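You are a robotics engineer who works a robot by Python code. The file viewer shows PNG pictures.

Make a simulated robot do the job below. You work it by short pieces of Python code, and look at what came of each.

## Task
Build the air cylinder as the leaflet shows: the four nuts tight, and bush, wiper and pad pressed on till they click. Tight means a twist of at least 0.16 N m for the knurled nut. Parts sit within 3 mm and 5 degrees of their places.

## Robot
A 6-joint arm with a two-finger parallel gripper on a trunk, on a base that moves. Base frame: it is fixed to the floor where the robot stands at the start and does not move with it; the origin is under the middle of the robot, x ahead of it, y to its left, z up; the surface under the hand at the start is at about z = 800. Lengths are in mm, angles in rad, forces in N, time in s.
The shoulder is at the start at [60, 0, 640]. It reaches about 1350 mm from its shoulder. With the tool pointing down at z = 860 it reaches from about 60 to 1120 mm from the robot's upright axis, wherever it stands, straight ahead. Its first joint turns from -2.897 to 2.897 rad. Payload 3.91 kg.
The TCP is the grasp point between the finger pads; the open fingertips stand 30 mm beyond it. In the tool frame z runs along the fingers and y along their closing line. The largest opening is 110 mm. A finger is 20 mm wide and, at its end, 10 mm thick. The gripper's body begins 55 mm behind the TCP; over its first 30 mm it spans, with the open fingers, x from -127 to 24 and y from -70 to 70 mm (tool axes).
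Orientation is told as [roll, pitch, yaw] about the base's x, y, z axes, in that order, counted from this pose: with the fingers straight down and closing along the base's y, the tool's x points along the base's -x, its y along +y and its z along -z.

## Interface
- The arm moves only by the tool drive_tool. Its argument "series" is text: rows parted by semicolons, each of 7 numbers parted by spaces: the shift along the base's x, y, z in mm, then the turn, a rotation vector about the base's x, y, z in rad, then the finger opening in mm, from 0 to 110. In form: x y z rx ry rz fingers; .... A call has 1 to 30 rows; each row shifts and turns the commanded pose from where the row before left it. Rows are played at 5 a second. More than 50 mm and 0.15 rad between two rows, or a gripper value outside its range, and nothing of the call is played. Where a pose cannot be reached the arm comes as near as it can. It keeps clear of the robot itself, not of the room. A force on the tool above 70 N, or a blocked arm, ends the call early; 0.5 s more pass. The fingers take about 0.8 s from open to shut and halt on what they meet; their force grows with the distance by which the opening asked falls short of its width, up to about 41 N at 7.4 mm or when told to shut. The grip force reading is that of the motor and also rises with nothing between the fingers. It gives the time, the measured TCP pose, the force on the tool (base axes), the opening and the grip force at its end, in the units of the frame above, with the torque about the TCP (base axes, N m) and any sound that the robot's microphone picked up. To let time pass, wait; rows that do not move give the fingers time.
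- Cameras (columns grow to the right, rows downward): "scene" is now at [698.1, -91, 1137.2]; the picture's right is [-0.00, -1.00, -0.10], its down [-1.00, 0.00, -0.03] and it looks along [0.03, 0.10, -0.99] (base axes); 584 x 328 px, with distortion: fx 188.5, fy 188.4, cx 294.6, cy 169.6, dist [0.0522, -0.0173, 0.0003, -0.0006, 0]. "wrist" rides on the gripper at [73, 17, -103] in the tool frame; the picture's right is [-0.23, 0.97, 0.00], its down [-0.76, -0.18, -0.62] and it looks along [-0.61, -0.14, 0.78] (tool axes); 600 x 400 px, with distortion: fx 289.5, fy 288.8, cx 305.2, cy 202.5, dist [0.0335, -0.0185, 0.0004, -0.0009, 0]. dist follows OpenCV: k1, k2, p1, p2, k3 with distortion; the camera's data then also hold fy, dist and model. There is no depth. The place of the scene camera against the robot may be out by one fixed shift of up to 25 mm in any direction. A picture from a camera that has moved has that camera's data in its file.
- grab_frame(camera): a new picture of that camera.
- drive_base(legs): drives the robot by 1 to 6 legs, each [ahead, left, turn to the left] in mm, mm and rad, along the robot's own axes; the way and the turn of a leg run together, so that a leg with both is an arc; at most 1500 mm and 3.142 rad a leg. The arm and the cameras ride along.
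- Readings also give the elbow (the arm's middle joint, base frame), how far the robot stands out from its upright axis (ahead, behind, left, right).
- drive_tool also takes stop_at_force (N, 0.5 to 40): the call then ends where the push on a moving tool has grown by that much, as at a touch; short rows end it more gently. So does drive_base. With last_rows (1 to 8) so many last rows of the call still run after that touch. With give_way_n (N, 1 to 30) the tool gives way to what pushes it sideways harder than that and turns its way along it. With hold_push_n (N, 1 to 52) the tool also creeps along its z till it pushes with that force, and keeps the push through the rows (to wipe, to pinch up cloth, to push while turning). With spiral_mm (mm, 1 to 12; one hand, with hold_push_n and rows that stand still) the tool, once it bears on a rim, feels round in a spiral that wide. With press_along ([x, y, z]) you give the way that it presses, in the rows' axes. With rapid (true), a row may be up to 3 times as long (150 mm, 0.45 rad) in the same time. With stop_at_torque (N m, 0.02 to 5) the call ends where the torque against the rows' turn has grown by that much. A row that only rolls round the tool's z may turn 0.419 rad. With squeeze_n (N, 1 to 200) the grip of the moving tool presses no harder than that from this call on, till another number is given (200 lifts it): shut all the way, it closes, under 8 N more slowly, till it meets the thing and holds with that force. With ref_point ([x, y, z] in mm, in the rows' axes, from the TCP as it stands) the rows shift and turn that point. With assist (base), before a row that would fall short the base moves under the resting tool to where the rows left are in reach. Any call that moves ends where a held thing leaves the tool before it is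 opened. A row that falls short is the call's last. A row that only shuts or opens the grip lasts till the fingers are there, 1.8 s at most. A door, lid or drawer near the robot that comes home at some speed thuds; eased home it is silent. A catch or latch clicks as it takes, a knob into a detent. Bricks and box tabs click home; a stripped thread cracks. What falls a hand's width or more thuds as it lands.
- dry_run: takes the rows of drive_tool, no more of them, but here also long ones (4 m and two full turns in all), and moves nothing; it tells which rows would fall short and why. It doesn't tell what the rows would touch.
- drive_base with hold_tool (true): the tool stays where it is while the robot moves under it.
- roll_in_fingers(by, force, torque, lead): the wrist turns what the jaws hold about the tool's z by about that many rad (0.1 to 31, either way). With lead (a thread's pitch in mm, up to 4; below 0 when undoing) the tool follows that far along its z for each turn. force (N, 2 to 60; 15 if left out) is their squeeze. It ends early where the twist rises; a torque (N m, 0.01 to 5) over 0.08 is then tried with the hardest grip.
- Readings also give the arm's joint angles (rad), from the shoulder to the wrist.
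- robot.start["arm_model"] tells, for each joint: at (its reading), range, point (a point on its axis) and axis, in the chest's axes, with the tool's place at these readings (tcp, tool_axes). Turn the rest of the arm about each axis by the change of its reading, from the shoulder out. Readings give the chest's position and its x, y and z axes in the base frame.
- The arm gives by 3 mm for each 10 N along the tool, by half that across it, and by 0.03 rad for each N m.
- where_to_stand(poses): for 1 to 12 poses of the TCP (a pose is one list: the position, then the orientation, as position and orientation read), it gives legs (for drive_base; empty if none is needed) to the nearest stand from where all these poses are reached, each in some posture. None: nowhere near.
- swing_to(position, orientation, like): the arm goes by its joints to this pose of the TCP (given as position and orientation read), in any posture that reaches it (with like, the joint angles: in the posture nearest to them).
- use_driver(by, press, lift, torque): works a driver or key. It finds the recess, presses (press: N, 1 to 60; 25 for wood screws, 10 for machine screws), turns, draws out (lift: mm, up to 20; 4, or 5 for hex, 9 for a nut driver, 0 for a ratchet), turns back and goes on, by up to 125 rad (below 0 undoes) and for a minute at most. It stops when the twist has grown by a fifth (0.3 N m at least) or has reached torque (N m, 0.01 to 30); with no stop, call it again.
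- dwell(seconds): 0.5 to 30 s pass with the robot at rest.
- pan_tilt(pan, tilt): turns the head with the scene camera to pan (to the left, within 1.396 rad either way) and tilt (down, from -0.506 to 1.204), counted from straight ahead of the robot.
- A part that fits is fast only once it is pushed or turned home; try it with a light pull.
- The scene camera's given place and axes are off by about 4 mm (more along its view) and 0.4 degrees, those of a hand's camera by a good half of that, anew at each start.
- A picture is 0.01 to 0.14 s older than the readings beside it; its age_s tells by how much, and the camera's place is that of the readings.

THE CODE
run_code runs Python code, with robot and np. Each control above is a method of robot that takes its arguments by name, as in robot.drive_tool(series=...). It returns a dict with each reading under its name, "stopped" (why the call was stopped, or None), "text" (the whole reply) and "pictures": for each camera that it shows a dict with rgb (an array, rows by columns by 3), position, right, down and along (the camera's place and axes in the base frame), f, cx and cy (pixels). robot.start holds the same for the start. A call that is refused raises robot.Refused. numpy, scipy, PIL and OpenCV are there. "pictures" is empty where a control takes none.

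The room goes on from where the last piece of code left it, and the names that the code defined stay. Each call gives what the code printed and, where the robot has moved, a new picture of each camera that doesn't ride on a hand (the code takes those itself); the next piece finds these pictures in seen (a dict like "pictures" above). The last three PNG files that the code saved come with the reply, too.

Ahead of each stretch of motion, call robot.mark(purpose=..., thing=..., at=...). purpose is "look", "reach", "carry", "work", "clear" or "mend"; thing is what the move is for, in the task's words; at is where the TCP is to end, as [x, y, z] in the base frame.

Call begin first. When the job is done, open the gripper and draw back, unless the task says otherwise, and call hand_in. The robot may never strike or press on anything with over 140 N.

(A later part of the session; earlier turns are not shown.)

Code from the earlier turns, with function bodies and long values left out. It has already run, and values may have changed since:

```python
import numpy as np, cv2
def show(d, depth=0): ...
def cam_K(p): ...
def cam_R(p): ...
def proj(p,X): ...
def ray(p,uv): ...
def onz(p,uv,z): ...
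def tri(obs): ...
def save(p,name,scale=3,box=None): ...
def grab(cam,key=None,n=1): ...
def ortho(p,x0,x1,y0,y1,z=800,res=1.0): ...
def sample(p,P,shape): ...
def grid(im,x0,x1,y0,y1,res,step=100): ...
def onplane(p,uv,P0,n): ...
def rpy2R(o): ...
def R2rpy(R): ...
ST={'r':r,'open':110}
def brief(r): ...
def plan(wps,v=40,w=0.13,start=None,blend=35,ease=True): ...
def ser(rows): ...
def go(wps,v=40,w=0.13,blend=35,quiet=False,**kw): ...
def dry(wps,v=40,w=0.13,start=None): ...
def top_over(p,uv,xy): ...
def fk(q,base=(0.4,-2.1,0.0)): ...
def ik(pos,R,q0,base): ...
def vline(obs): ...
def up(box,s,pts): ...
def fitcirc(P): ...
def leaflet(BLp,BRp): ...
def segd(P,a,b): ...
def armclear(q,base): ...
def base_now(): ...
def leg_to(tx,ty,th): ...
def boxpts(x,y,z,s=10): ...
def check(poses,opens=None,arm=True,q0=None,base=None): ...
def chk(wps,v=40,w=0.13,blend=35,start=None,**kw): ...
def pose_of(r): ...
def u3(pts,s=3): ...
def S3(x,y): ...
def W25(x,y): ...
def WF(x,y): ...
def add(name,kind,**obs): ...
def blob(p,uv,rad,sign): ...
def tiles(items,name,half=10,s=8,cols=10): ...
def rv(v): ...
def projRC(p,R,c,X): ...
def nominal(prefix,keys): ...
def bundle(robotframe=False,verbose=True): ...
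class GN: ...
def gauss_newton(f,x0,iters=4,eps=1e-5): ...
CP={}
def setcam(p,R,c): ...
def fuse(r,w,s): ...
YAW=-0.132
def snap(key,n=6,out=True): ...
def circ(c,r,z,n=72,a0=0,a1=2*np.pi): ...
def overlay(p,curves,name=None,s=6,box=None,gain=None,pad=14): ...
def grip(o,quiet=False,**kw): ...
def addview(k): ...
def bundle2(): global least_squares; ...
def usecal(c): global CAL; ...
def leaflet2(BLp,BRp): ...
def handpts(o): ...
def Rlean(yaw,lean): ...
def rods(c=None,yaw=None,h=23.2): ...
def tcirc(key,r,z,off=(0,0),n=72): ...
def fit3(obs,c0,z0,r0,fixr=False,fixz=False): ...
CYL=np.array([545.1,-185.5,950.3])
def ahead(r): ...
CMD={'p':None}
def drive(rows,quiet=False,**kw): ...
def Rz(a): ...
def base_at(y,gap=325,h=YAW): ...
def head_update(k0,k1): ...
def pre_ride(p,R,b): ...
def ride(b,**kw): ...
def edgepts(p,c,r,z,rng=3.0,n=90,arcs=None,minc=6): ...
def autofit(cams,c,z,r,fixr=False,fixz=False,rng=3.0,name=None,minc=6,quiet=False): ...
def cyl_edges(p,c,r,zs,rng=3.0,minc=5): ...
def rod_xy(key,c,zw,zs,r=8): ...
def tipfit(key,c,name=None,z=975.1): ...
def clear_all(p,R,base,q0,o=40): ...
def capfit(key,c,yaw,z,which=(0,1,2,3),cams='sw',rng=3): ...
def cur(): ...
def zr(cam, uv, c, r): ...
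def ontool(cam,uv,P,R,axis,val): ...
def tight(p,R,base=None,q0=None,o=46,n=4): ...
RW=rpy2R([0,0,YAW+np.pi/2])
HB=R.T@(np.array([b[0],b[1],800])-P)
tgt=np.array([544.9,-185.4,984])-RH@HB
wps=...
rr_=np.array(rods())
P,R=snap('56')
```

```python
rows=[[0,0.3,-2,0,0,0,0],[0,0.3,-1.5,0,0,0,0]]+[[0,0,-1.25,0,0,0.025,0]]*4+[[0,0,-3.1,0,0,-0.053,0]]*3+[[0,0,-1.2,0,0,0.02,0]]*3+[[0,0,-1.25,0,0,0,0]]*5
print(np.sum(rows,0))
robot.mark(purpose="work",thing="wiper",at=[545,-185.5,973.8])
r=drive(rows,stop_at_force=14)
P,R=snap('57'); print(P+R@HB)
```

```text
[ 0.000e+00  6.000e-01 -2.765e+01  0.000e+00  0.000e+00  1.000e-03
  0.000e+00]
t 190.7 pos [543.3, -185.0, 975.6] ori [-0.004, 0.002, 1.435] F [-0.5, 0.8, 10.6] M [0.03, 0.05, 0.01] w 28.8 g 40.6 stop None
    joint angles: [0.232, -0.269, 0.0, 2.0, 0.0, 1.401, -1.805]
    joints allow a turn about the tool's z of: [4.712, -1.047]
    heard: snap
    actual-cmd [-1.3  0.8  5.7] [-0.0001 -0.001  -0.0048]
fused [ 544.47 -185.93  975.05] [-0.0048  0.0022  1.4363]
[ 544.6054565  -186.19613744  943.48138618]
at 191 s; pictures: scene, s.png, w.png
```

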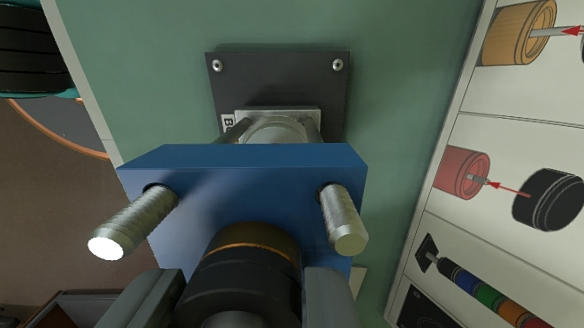

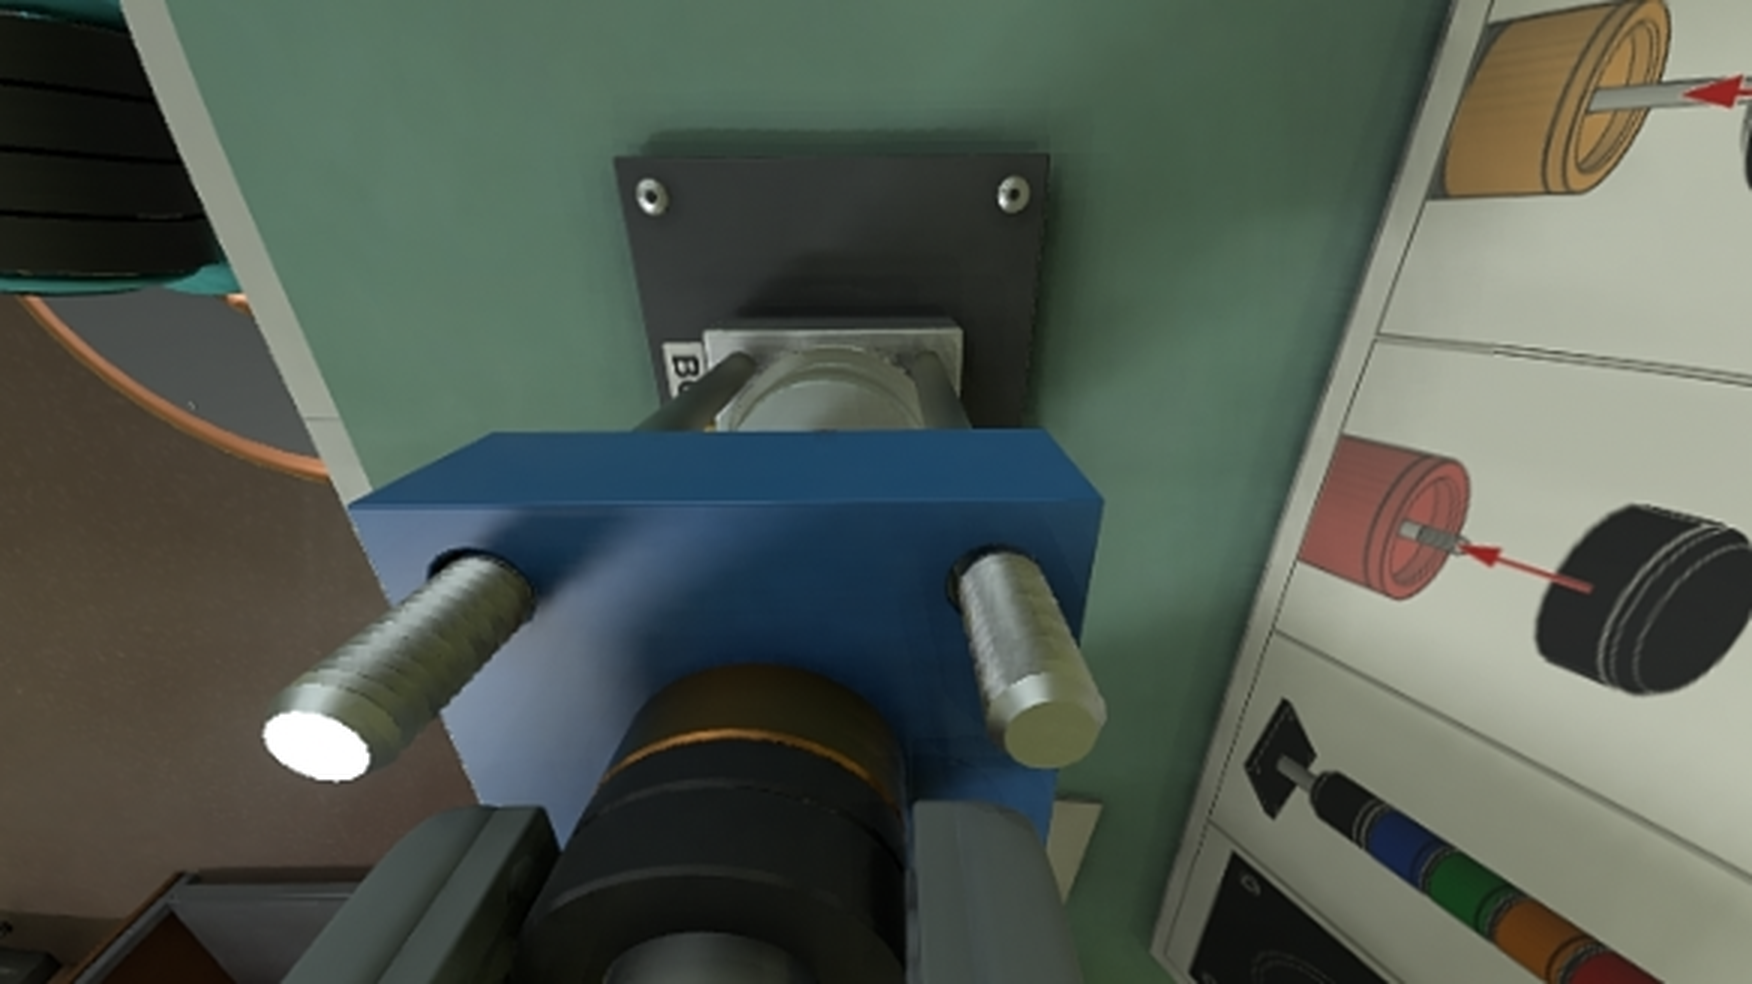

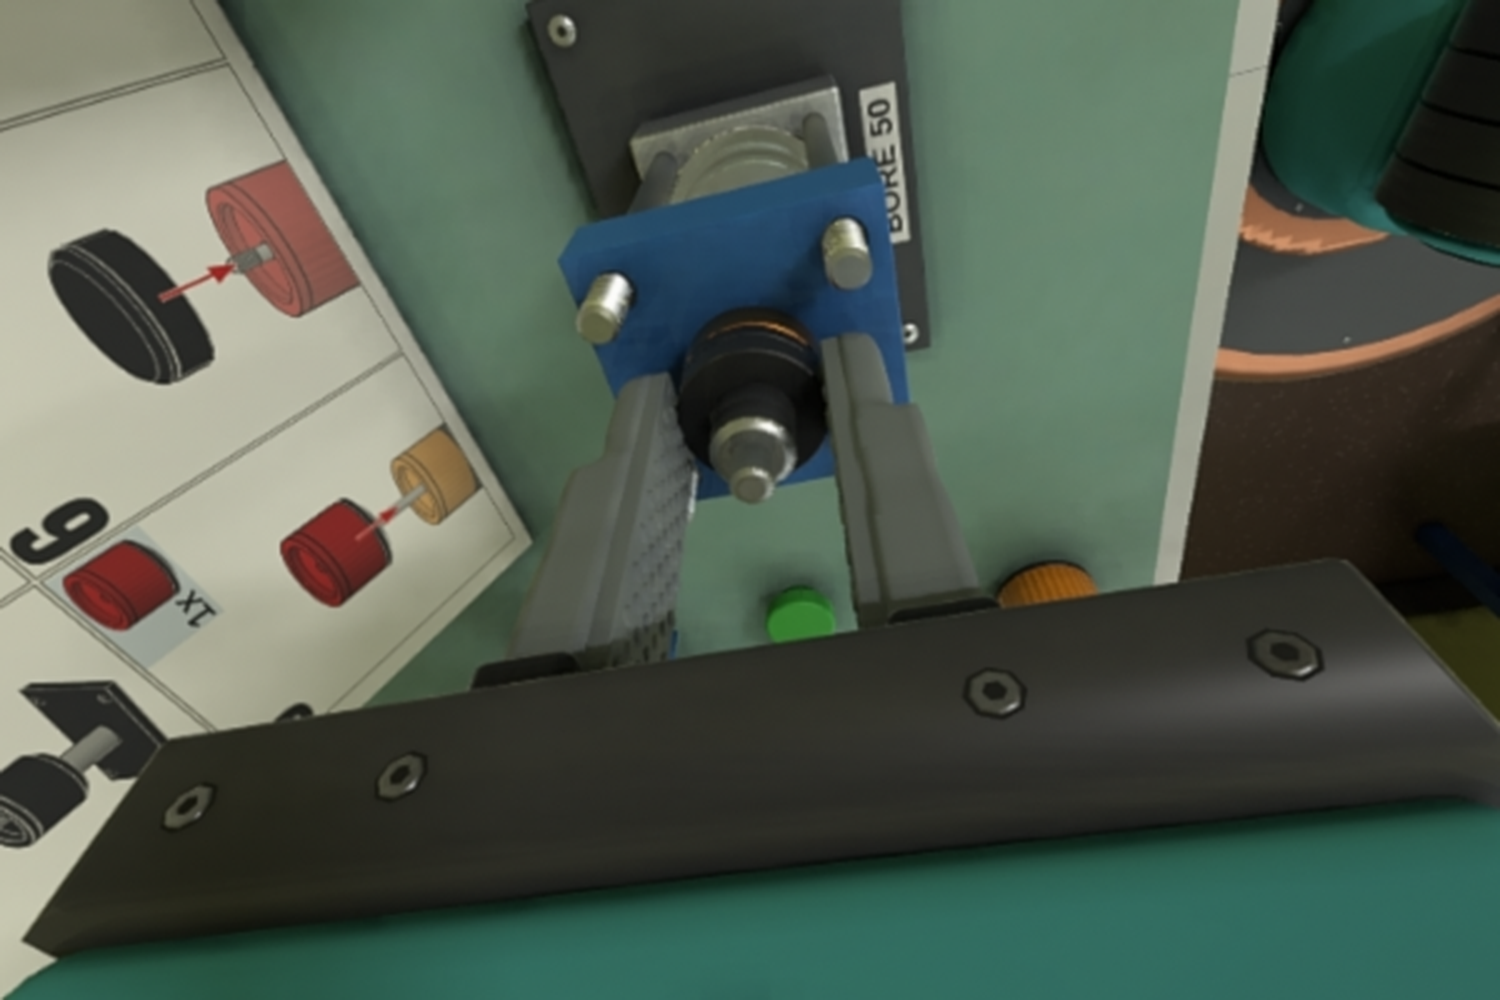

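```python
r=drive([[0,0,2.6,0,0,0,0]]*2+[[0,0,2.0,0,0,0,0]]+[[0,0,0,0,0,0,0]]*2)
P,R=snap('58',out=False); print(P+R@HB)
save(CP['s58'],'s.png',3)
```

```text
t 191.9 pos [545.1, -185.3, 978.1] ori [-0.004, 0.0, 1.435] F [0.8, 0.9, -3.3] M [0.03, -0.04, 0.03] w 28.8 g 41.6 stop None
    mean force: [0.09, -0.08, -2.45]
    joint angles: [0.232, -0.269, 0.0, 1.995, 0.0, 1.408, -1.805]
    joints allow a turn about the tool's z of: [4.712, -1.047]
    actual-cmd [0.5 0.5 1. ] [ 0.0018 -0.0013 -0.0048]
fused [ 545.09 -185.99  977.72] [-4.4000e-03  1.1000e-03  1.4366e+00]
[ 545.22177865 -186.21965281  946.15060213]
at 192 s; pictures: scene, s.png
```

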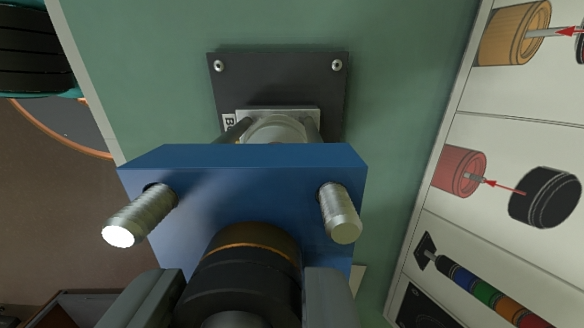

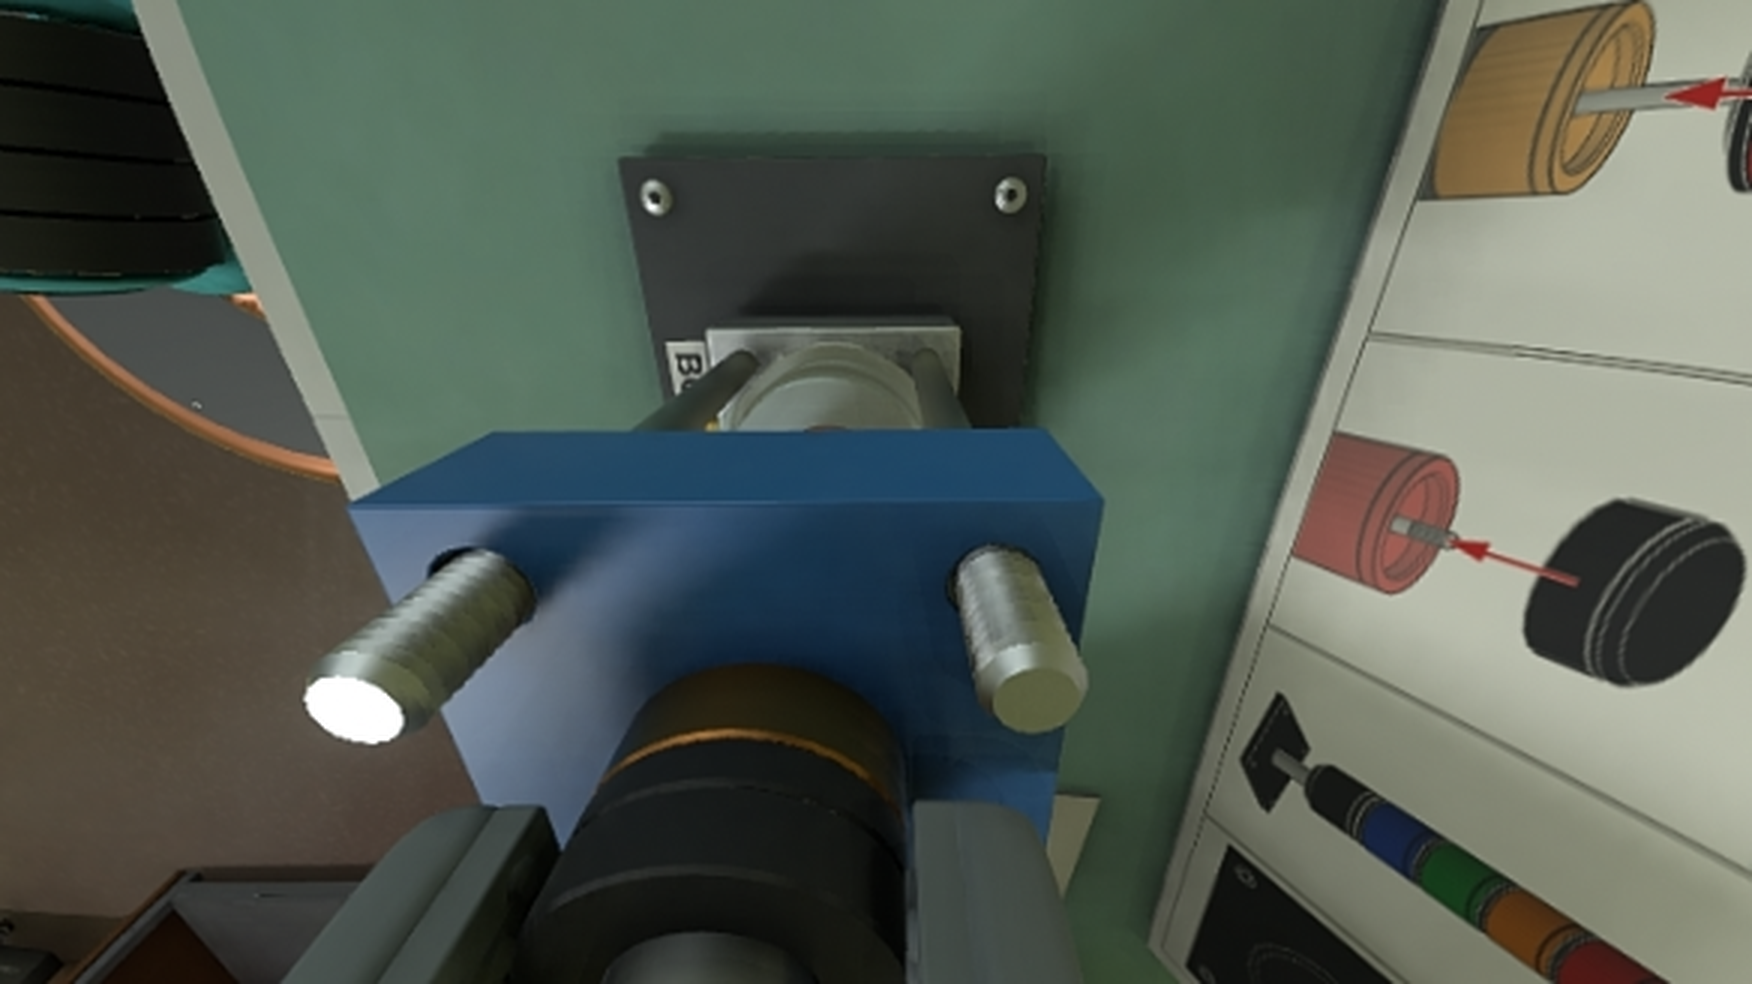

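```python
r=drive([[0,0,-2,0,0,0,0],[0,0,-2,0,0,0,0],[0,0,-0.5,0,0,0,0]])
NUT={'A':(699.9,876.8),'B':(623.6,882.5),'C':(533.3,517.8),'D':(651.5,-684.5)}
qd=np.array([0,0,0,1.7,0,1.4,0.])
for name,bs in [('now',base_now()),('150',base_at(150)),('300',base_at(300))]:
    print('base',name,np.round(bs,2))
    for n in 'ABC':
        for dy in [0,0.785,1.57]:
            print('  ',n,dy,tight([*NUT[n],845],rpy2R([0,0,YAW+dy]),base=bs,q0=qd,o=36,n=3))
    for k,dys in [(0,[1.57,0]),(1,[0,-1.57]),(2,[0,-1.57]),(3,[1.57,0])]:
        for dy in dys:
            q,e,d=tight([*rods()[k],980],rpy2R([0,0,YAW+dy]),base=bs,q0=qd,o=30,n=8)
            print('   rod',k,dy,q,e,[x_ for x_ in d if not x_[0].endswith('cyl')][:2])
```

```text
t 192.6 pos [544.7, -186.5, 974.7] ori [-0.005, 0.003, 1.438] F [1.7, 1.2, 3.0] M [0.04, -0.05, 0.01] w 28.8 g 41.2 stop None
    joint angles: [0.232, -0.269, 0.0, 2.002, 0.0, 1.401, -1.805]
    joints allow a turn about the tool's z of: [4.712, -1.047]
    actual-cmd [ 0.1 -0.7  2.1] [-0.0013 -0.0019 -0.0018]
base now [ 77.7  -23.6   -0.13]
   A 0 (array([-1.14,  1.07,  0.  ,  0.27,  0.  ,  1.8 ,  1.15]), 0.0, [('upper-edge', 24), ('fore-srod', 70), ('elb-srod', 76)])
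   A 0.785 (array([-1.14,  1.07,  0.  ,  0.27,  0.  ,  1.8 ,  0.36]), 0.0, [('upper-edge', 25), ('head-lwall', 68), ('fore-srod', 70)])
   A 1.57 (array([-1.14,  1.07,  0.  ,  0.27,  0.  ,  1.8 , -0.42]), 0.0, [('upper-edge', 25), ('head-lwall', 62), ('fore-srod', 70)])
   B 0 (array([-1.21,  0.89,  0.  ,  0.64,  0.  ,  1.62,  1.21]), 0.0, [('palm-table', 100), ('head-table', 100), ('upper-edge', 104)])
   B 0.785 (array([-1.21,  0.89,  0.  ,  0.64,  0.  ,  1.61,  0.43]), 0.0, [('head-lwall', 72), ('palm-table', 100), ('head-table', 100)])
   B 1.57 (array([-1.21,  0.89,  0.  ,  0.64,  0.  ,  1.61, -0.36]), 0.0, [('head-lwall', 66), ('palm-table', 100), ('head-table', 100)])
   C 0 (array([-1.07,  0.18,  0.  ,  1.78,  0.  ,  1.18,  1.07]), 0.0, [('head-srod', 15), ('wrist-srod', 54), ('wl-srod', 64)])
   C 0.785 (array([-1.07,  0.18,  0.  ,  1.78,  0.  ,  1.18,  0.29]), 0.0, [('head-srod', 2), ('wrist-srod', 64), ('wl-srod', 64)])
   C 1.57 (array([-1.07,  0.18,  0.  ,  1.78,  0.  ,  1.18, -0.5 ]), 0.0, [('palm-srod', 46), ('wrist-srod', 54), ('head-srod', 54)])
   rod 0 1.57 [ 0.18 -0.23  0.    1.97 -0.    1.41 -1.74] 0.0 [('cam-air', 118), ('fing-signal', 156)]
   rod 0 0 [ 0.18 -0.23  0.    1.97 -0.    1.41 -0.17] 0.0 [('head-signal', 123), ('palm-air', 137)]
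   rod 1 0 [ 0.27 -0.21  0.    1.95 -0.    1.41 -0.27] 0.0 [('palm-air', 91), ('head-air', 113)]
   rod 1 -1.57 [ 0.27 -0.21  0.    1.95 -0.    1.41  1.3 ] 0.0 [('head-air', 38), ('wrist-air', 114)]
   rod 2 0 [ 0.2  -0.31  0.    2.03 -0.    1.43 -0.19] 0.0 [('palm-air', 143), ('head-air', 159)]
   rod 2 -1.57 [ 0.2  -0.31  0.    2.03 -0.    1.43  1.38] 0.0 [('head-air', 88), ('wrist-air', 166)]
   rod 3 1.57 [ 0.3  -0.29  0.    2.01 -0.    1.42 -1.87] 0.0 [('cam-air', 101), ('wrist-air', 123)]
   rod 3 0 [ 0.3  -0.29  0.    2.01 -0.    1.42 -0.3 ] 0.0 [('palm-air', 100), ('head-air', 113)]
base 150 [ 9.895e+01  1.500e+02 -1.300e-01]
   A 0 (array([-1.07,  0.58,  0.  ,  1.18,  0.  ,  1.38,  1.06]), 0.0, [('palm-table', 100), ('head-table', 100), ('fore-srod', 114)])
   A 0.785 (array([-1.07,  0.58,  0.  ,  1.18,  0.  ,  1.38,  0.28]), 0.0, [('head-lwall', 68), ('palm-table', 100), ('head-table', 100)])
   A 1.57 (array([-1.07,  0.58,  0.  ,  1.18,  0.  ,  1.38, -0.51]), 0.0, [('head-lwall', 62), ('palm-table', 100), ('head-table', 100)])
   B 0 (array([-1.14,  0.51,  0.  ,  1.3 ,  0.  ,  1.33,  1.14]), 0.0, [('palm-table', 100), ('head-table', 100), ('palm-lwall', 119)])
   B 0.785 (array([-1.14,  0.51,  0.  ,  1.3 ,  0.  ,  1.33,  0.35]), 0.0, [('head-lwall', 72), ('palm-table', 100), ('head-table', 100)])
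   B 1.57 (array([-1.14,  0.51,  0.  ,  1.3 ,  0.  ,  1.33, -0.43]), 0.0, [('head-lwall', 66), ('palm-table', 100), ('head-table', 100)])
   C 0 (array([-0.91, -0.06,  0.  ,  2.06,  0.  ,  1.14,  0.91]), 0.0, [('head-srod', 15), ('wrist-srod', 54), ('wl-srod', 64)])
   C 0.785 (array([-0.91, -0.06,  0.  ,  2.06,  0.  ,  1.14,  0.13]), 0.0, [('head-srod', 2), ('wrist-srod', 64), ('wl-srod', 64)])
   C 1.57 (array([-0.91, -0.06,  0.  ,  2.06,  0.  ,  1.14, -0.66]), 0.0, [('palm-srod', 46), ('wrist-srod', 54), ('head-srod', 54)])
   rod 0 1.57 [ 0.51 -0.13  0.    1.87 -0.    1.4  -2.08] 0.0 [('cam-air', 118), ('fing-signal', 156)]
   rod 0 0 [ 0.51 -0.13  0.    1.87 -0.    1.4  -0.51] 0.0 [('head-signal', 123), ('palm-air', 137)]
   rod 1 0 [ 0.59 -0.09  0.    1.83 -0.    1.4  -0.59] 0.0 [('palm-air', 91), ('head-air', 113)]
   rod 1 -1.57 [ 0.59 -0.09  0.    1.83 -0.    1.4   0.98] 0.0 [('head-air', 38), ('wrist-air', 114)]
   rod 2 0 [ 0.56 -0.2   0.    1.94 -0.    1.4  -0.56] 0.0 [('palm-air', 143), ('head-air', 159)]
   rod 2 -1.57 [ 0.56 -0.2   0.    1.94 -0.    1.4   1.01] 0.0 [('head-air', 88), ('wrist-air', 166)]
   rod 3 1.57 [ 0.64 -0.15  0.    1.9  -0.    1.4  -2.21] 0.0 [('cam-air', 101), ('wrist-air', 123)]
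   rod 3 0 [ 0.64 -0.15  0.    1.9  -0.    1.4  -0.64] 0.0 [('palm-air', 100), ('head-air', 113)]
base 300 [ 1.189e+02  3.000e+02 -1.300e-01]
   A 0 (array([-0.97,  0.35,  0.  ,  1.54,  0.  ,  1.25,  0.97]), 0.0, [('palm-table', 100), ('head-table', 100), ('palm-lwall', 115)])
   A 0.785 (array([-0.97,  0.35,  0.  ,  1.54,  0.  ,  1.25,  0.19]), 0.0, [('head-lwall', 68), ('palm-table', 100), ('head-table', 100)])
   A 1.57 (array([-0.97,  0.35,  0.  ,  1.54,  0.  ,  1.25, -0.6 ]), 0.0, [('head-lwall', 62), ('palm-table', 100), ('head-table', 100)])
   B 0 (array([-1.05,  0.28,  0.  ,  1.65,  0.  ,  1.22,  1.05]), 0.0, [('palm-table', 100), ('head-table', 100), ('palm-lwall', 119)])
   B 0.785 (array([-1.05,  0.28,  0.  ,  1.65,  0.  ,  1.22,  0.27]), 0.0, [('head-lwall', 72), ('palm-table', 100), ('head-table', 100)])
   B 1.57 (array([-1.05,  0.28,  0.  ,  1.65,  0.  ,  1.22, -0.52]), 0.0, [('head-lwall', 66), ('palm-table', 100), ('head-table', 100)])
   C 0 (array([-0.69, -0.25,  0.  ,  2.23,  0.  ,  1.16,  0.69]), 0.0, [('head-srod', 15), ('wrist-srod', 54), ('wl-srod', 64)])
   C 0.785 (array([-0.69, -0.25,  0.  ,  2.23,  0.  ,  1.16, -0.09]), 0.0, [('head-srod', 2), ('wrist-srod', 64), ('wl-srod', 64)])
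   C 1.57 (array([-0.69, -0.25,  0.  ,  2.23,  0.  ,  1.16, -0.88]), 0.0, [('palm-srod', 46), ('wrist-srod', 54), ('head-srod', 54)])
   rod 0 1.57 [ 0.73  0.02  0.    1.72 -0.    1.4  -2.3 ] 0.0 [('cam-air', 118), ('fing-signal', 156)]
   rod 0 0 [ 0.73  0.02  0.    1.72 -0.    1.4  -0.73] 0.0 [('head-signal', 123), ('palm-air', 137)]
   rod 1 0 [ 0.79  0.08  0.    1.66 -0.    1.41 -0.79] 0.0 [('palm-air', 91), ('head-air', 113)]
   rod 1 -1.57 [ 0.79  0.08  0.    1.66 -0.    1.41  0.78] 0.0 [('head-air', 38), ('wrist-air', 114)]
   rod 2 0 [ 0.79 -0.03  0.    1.78 -0.    1.4  -0.79] 0.0 [('palm-air', 143), ('head-air', 159)]
   rod 2 -1.57 [ 0.79 -0.03  0.    1.78 -0.    1.4   0.78] 0.0 [('head-air', 88), ('wrist-air', 166)]
   rod 3 1.57 [ 0.84  0.02  0.    1.72 -0.    1.4  -2.41] 0.0 [('cam-air', 101), ('wrist-air', 123)]
   rod 3 0 [ 0.84  0.02  0.    1.72 -0.    1.4  -0.84] 0.0 [('palm-air', 100), ('head-air', 113)]
at 193 s; pictures: scene
```

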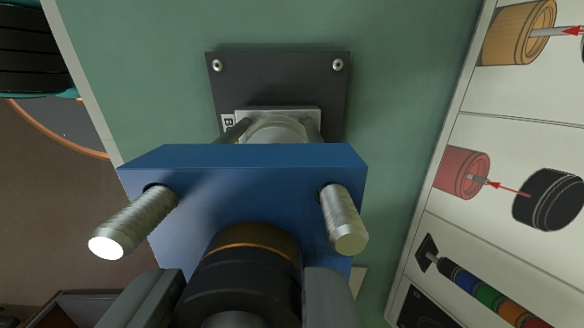

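```python
pp,_=cur()
ST['open']=40
wps=[([pp[0],pp[1],1035],RW,40),([525,350,1000],RW,38),([531,517.8,940],RW,36),([533.3,517.8,882],RW,36)]
rows=chk(wps,v=48)
ST['open']=0
robot.mark(purpose="clear",thing="wiper",at=[545,-185.6,1035])
grip(40)
robot.mark(purpose="reach",thing="knurled nut",at=[533.3,517.8,844])
r=go(wps,v=48)
P,R=snap('59')
```

```text
20 rows
close: {'fing-cyl': (15, 0), 'palm-srod': (45, 19), 'head-srod': (52, 15), 'wrist-srod': (54, 18), 'ARM-srod': (59, 19)} ik err 0.0 q end [-1.07  0.16  0.    1.73  0.    1.25 -0.5 ]
t 193.2 pos [545.3, -187.4, 974.3] ori [-0.005, -0.003, 1.436] F [-0.4, 0.2, 0.4] M [-0.01, 0.05, -0.01] w 39.7 g 0.0 stop None
    mean force: [0.53, 1.0, 0.87]
    joint angles: [0.236, -0.269, 0.0, 2.002, 0.003, 1.401, -1.808]
    joints allow a turn about the tool's z of: [4.712, -1.047]
    actual-cmd [ 0.7 -1.6  1.7] [ 0.0047 -0.0026 -0.0038]
t 198.5 pos [533.4, 517.6, 885.1] ori [-0.003, 0.002, 1.436] F [-0.1, 0.3, -0.4] M [0.0, 0.01, 0.02] w 36.9 g 0.1 stop None
    joint angles: [-1.08, 0.155, 0.0, 1.73, -0.005, 1.255, -0.489]
    joints allow a turn about the tool's z of: [3.491, -2.443]
    actual-cmd [ 0.1 -0.2  3.1] [-0.0024 -0.0027 -0.0028]
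fused [533.33 517.37 885.58] [-0.0038  0.0022  1.4361]
at 198 s; pictures: scene, s.png, w.png
```

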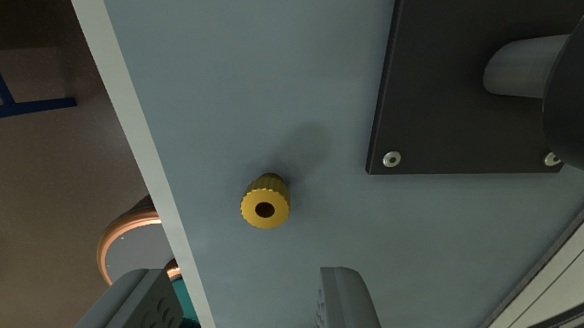

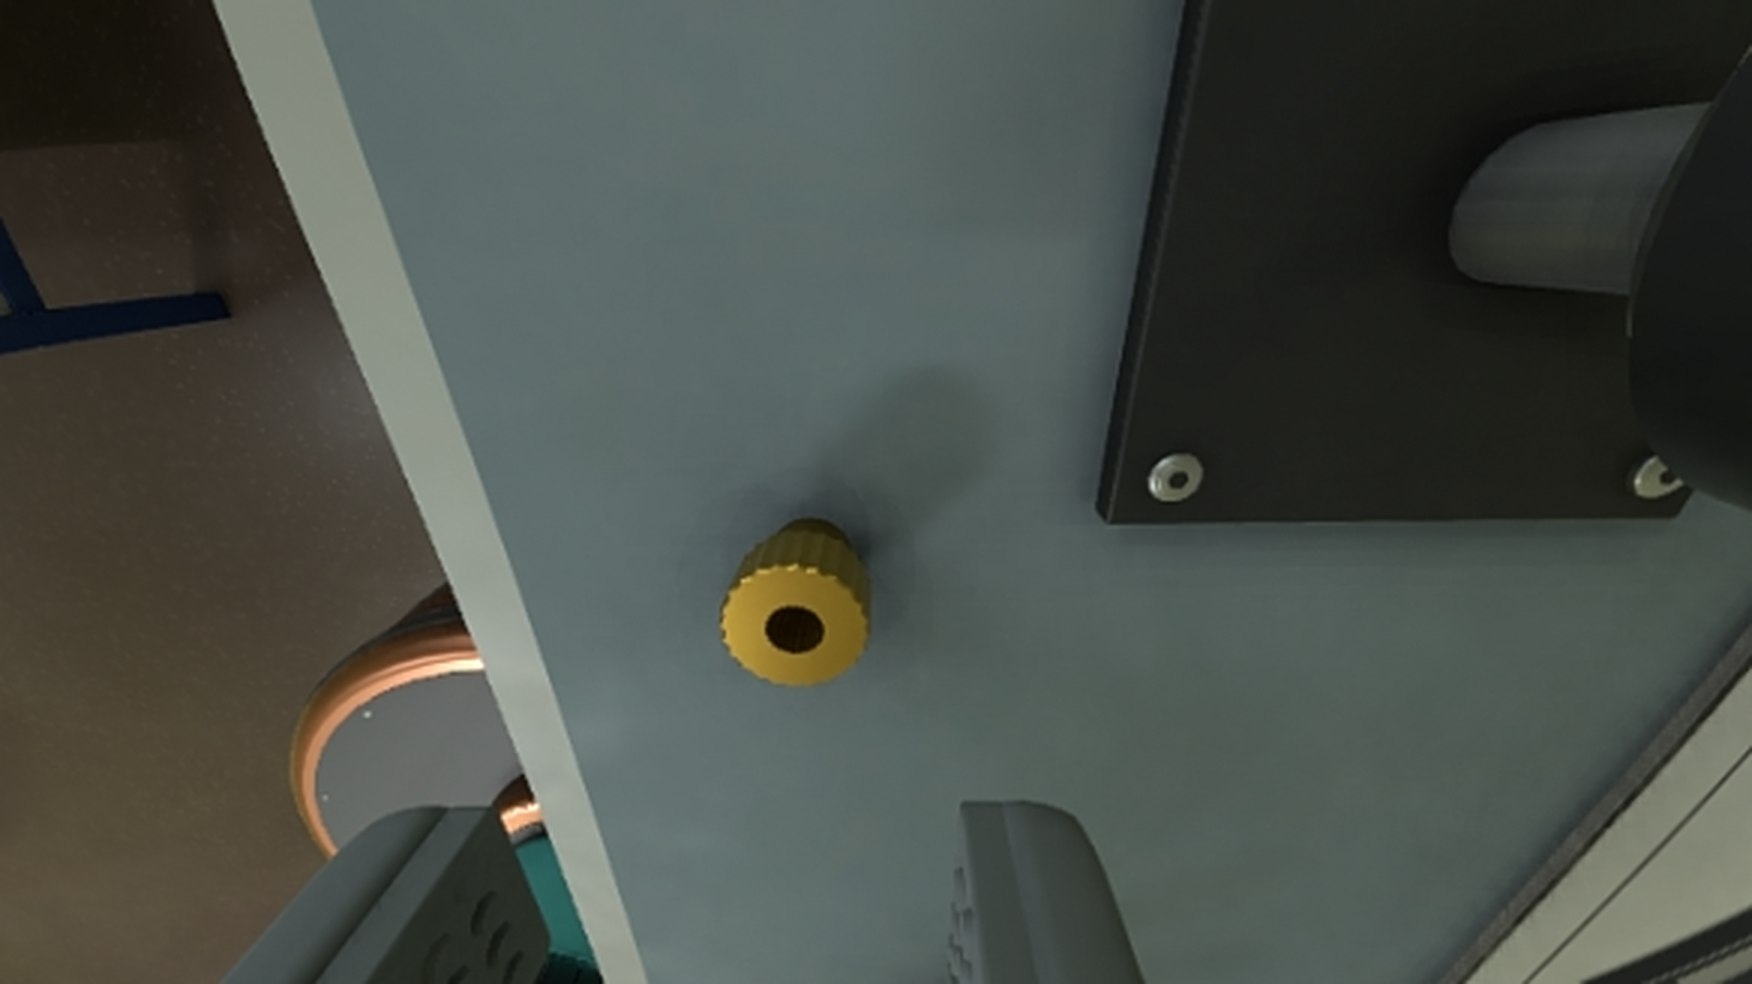

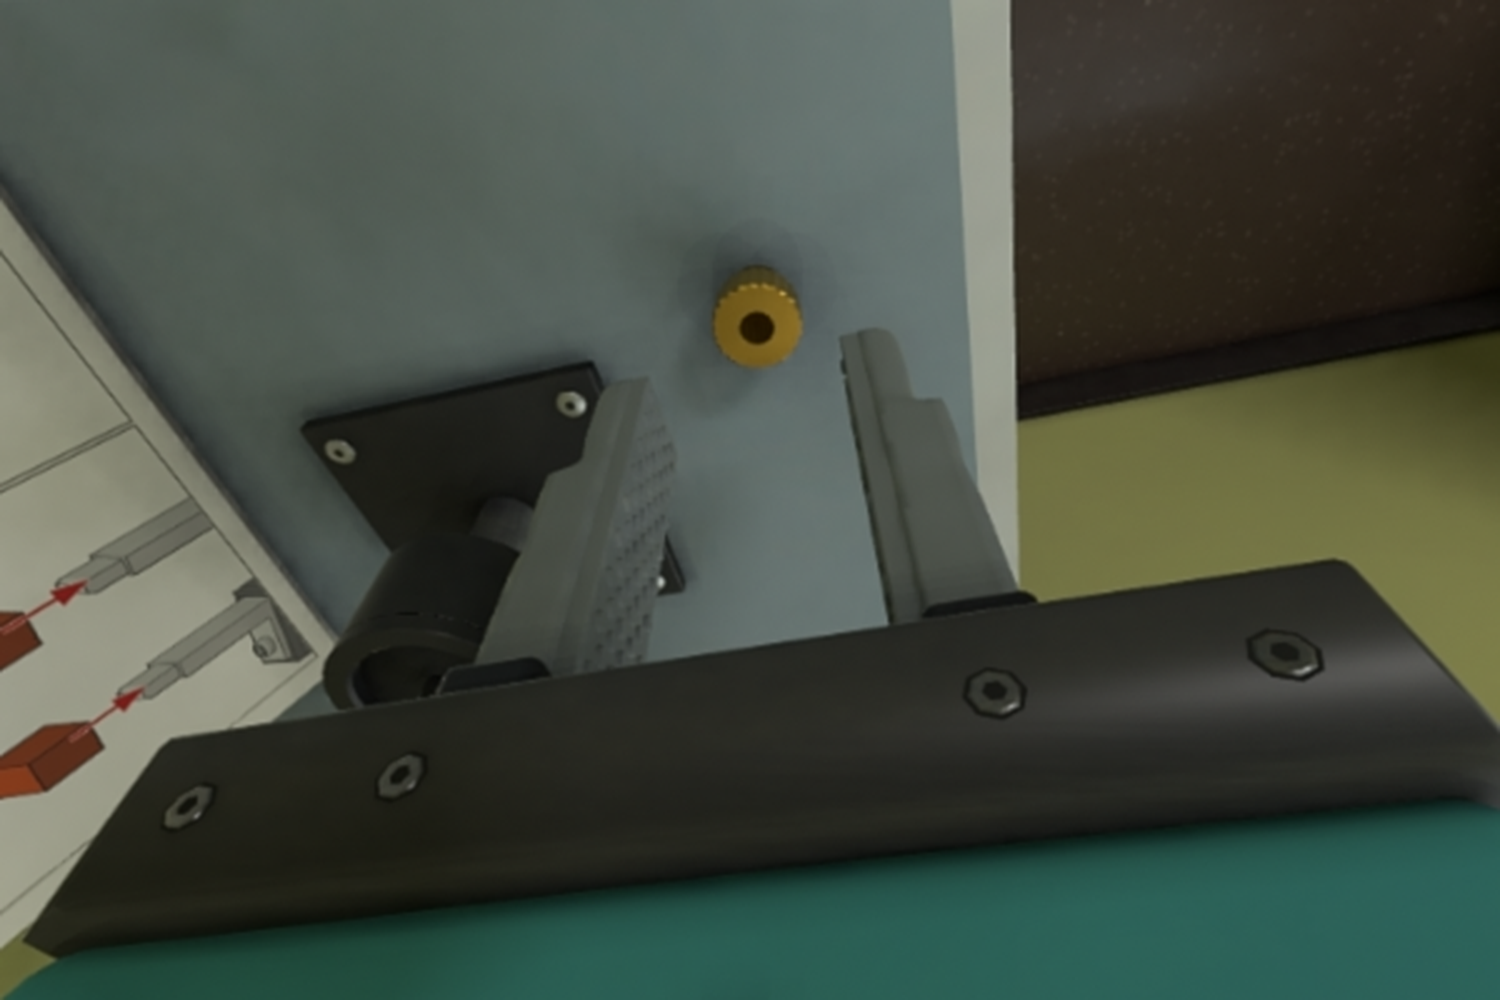

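```python
X=tri([(CP['s59'],S3(795,629)),(CP['w59'],W25(757,327))]); print(X)
fi=autofit([('s59',None),('w59',None)],X[0][:2],X[0][2],4.1,name=None,rng=2)
fo=autofit([('s59',None),('w59',None)],X[0][:2],X[0][2],10.5,name=None,rng=2)
cN=fi[:2]
cs=[circ(cN,fi[3],fi[2]),circ(cN,10.8,fi[2]-0.5),circ(cN,10.8,810),circ(cN,7.5,800)]
overlay(CP['s59'],cs,'a.png',None,gain=1.6); overlay(CP['w59'],cs,'b.png',None,gain=1.6)
print('tower body top', top_over(CP['w59'],W25(405,690),np.array([634,560.])))
```

```text
(array([533.20128509, 517.90078055, 821.14378255]), [0.0, 0.0])
fit [533.24 517.99 821.48   4.15] med 0.06 [90, 90]
fit [533.1  517.86 820.95  10.56] med 0.1 [90, 90]
a.png box (225, 158, 304, 241) s 13
b.png box (270, 91, 334, 160) s 14
tower body top [638.47849889 554.36186565 872.84390558]
at 198 s; pictures: a.png, b.png
```

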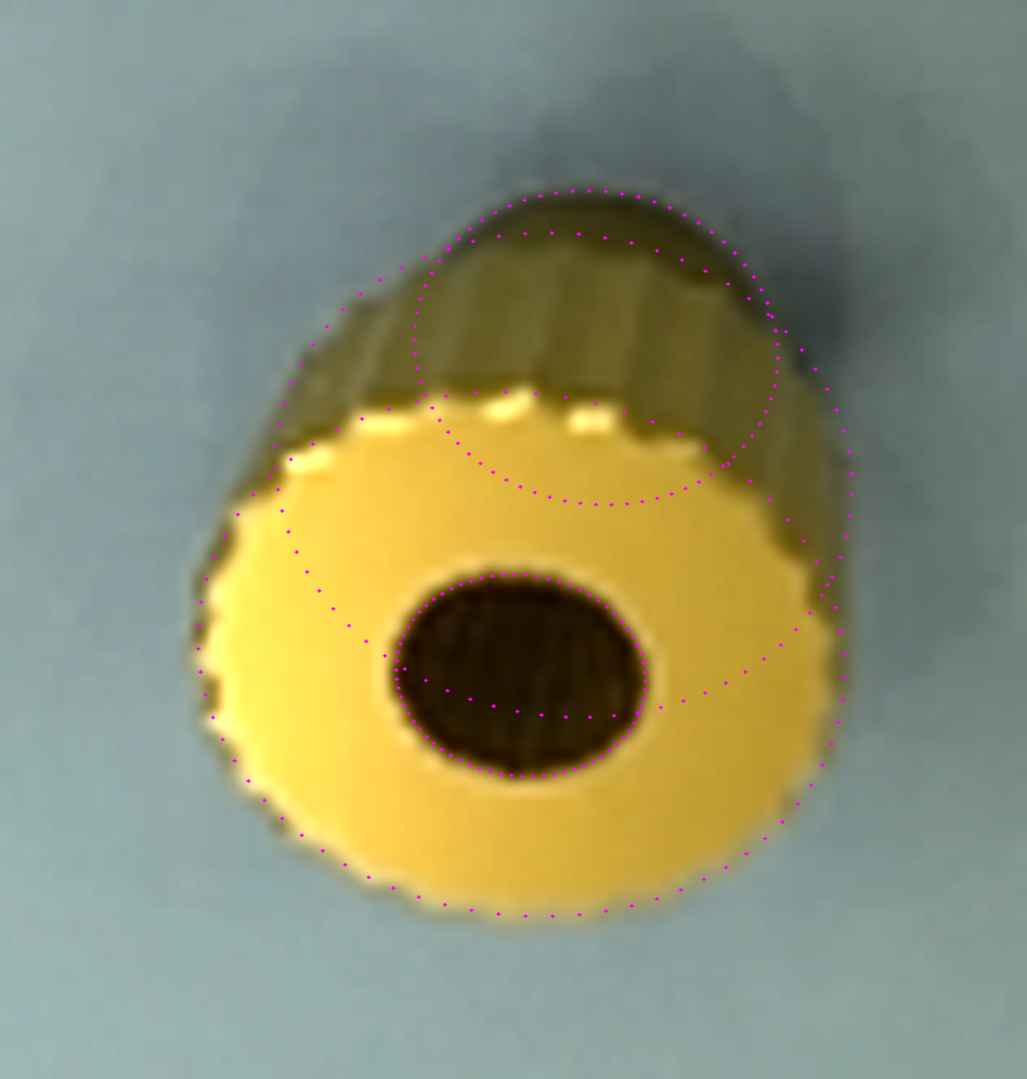

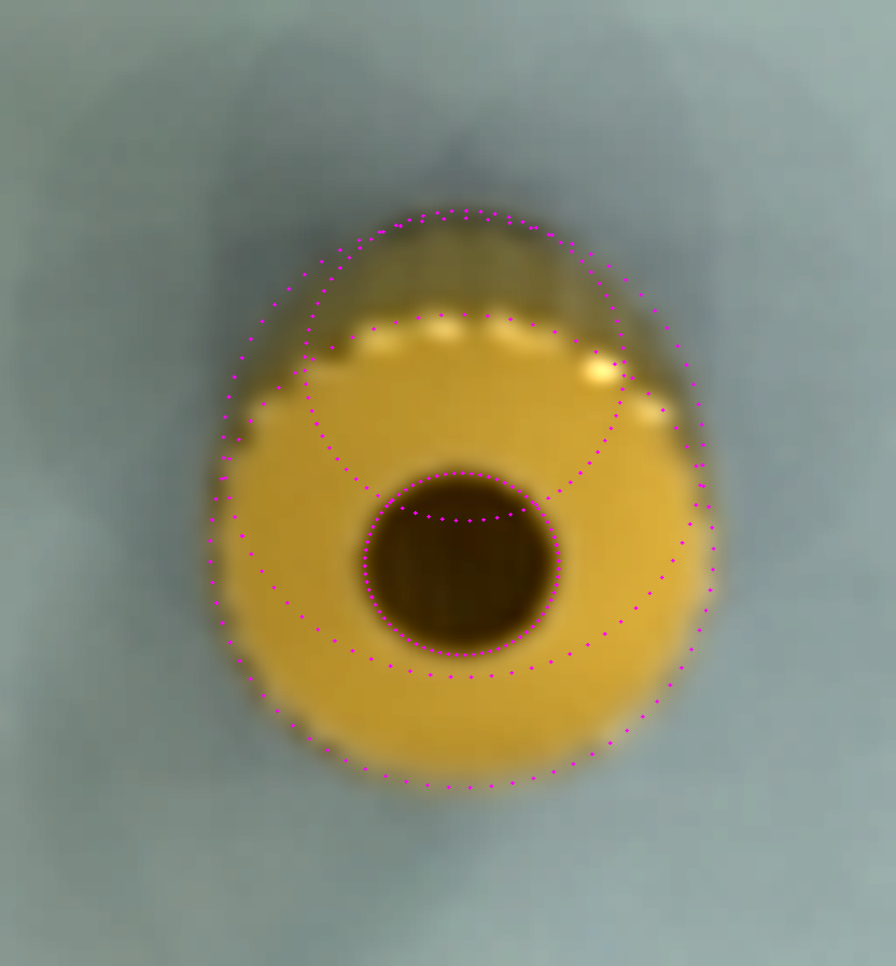

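```python
r=go([([533.2,518.1,841.0],RW,28)],v=22)
P,R=snap('60',out=False); print(P,R2rpy(R))
b=autofit([('w60',None)],cN,821.45,4.15,fixz=True,name=None,rng=2); print(R.T@(np.array([b[0],b[1],800])-P))
save(CP['w60'],'w.png',2.5)
```

```text
t 199.6 pos [532.3, 519.8, 843.8] ori [-0.002, 0.006, 1.435] F [0.5, -0.1, 0.4] M [0.0, -0.03, -0.01] w 27.5 g 0.0 stop None
    joint angles: [-1.082, 0.176, 0.0, 1.782, -0.005, 1.185, -0.487]
    joints allow a turn about the tool's z of: [3.491, -2.443]
    actual-cmd [-0.9  1.7  2.8] [-0.0062 -0.0012 -0.0038]
fused [532.82 519.39 843.61] [-1.4000e-03  6.3000e-03  1.4355e+00]
[532.82059712 519.38772574 843.60983399] [-1.41267062e-03  6.26096018e-03  1.43546282e+00]
fit [533.31 518.84 821.45   4.17] med 0.03 [90]
[ 0.20510899 -0.49565098 43.61271666]
at 200 s; pictures: scene, w.png
```

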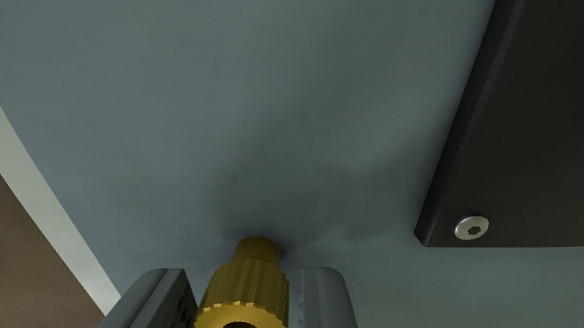

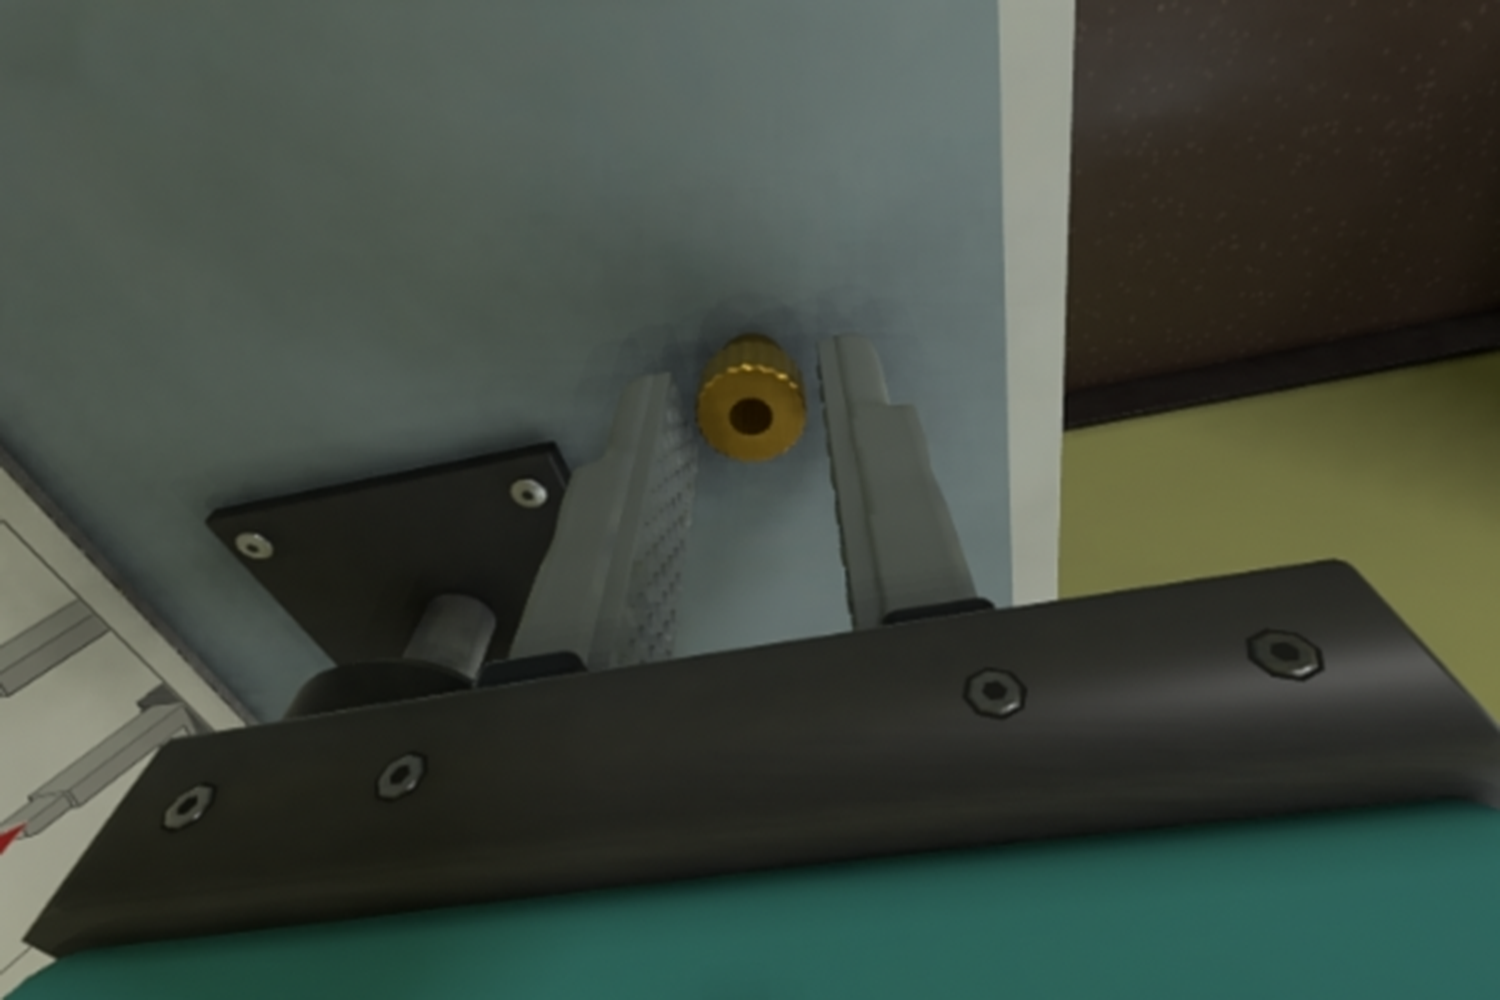

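```python
r=grip(0,squeeze_n=25)
P,R=snap('61',out=False); print(P,R2rpy(R))
b=autofit([('w61',None)],b[:2],821.45,4.15,fixz=True,name=None,rng=2); HB=R.T@(np.array([b[0],b[1],800])-P); print(HB)
RH=rpy2R([0,0.002,YAW+np.pi/4+0.6])
tgt=np.array([*rods()[0],957.])-RH@HB
pp,_=cur()
wps=[([pp[0]-2,pp[1],945],RW,0),([530,350,1000],RW,0),([tgt[0],tgt[1]+10,1035],RH,0),(tgt,RH,0)]
rows=chk(wps,v=48,blend=25)
robot.mark(purpose="carry",thing="knurled nut",at=[float(tgt[0]),float(tgt[1]),993])
r=go(wps,v=48,blend=25)
P,R=snap('62'); print(P+R@HB, rods()[0])
```

```text
t 200.8 pos [533.0, 518.1, 843.9] ori [0.001, 0.0, 1.436] F [0.2, -0.8, 0.4] M [-0.03, 0.01, -0.02] w 21.1 g 23.2 stop None
    mean force: [0.17, 0.03, 0.05]
    joint angles: [-1.079, 0.175, 0.0, 1.784, 0.0, 1.178, -0.492]
    joints allow a turn about the tool's z of: [3.491, -2.443]
    actual-cmd [-0.2  0.   2.9] [ 0.0001  0.001  -0.0028]
fused [533.44 518.07 843.3 ] [4.0000e-04 2.0000e-04 1.4362e+00]
[533.44429469 518.07027445 843.29527982] [4.45668142e-04 1.92889392e-04 1.43619749e+00]
fit [533.62 518.08 821.45   4.17] med 0.03 [90]
[-0.04475819 -0.19070035 43.29519131]
20 rows
close: {'fing-cyl': (18, 19), 'palm-srod': (46, 0), 'head-srod': (49, 4), 'wrist-srod': (54, 0), 'ARM-srod': (59, 0)} ik err 0.0 q end [ 0.18 -0.23  0.    1.93 -0.    1.45 -1.56]
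t 206.0 pos [572.9, -166.3, 1001.6] ori [0.0, 0.002, 1.254] F [0.9, -0.1, 0.7] M [0.02, 0.0, -0.01] w 21.0 g 23.4 stop None
    joint angles: [0.168, -0.237, 0.0, 1.925, -0.003, 1.45, -1.555]
    joints allow a turn about the tool's z of: [4.538, -1.396]
    actual-cmd [ 1.9 -0.8  1.3] [0.     0.     0.0006]
fused [ 572.71 -165.83 1002.29] [-1.0000e-03  3.3000e-03  1.2528e+00]
[ 572.90698423 -165.99419162  958.99364385] [ 571.15168944 -165.55533963]
at 206 s; pictures: scene, s.png, w.png
```

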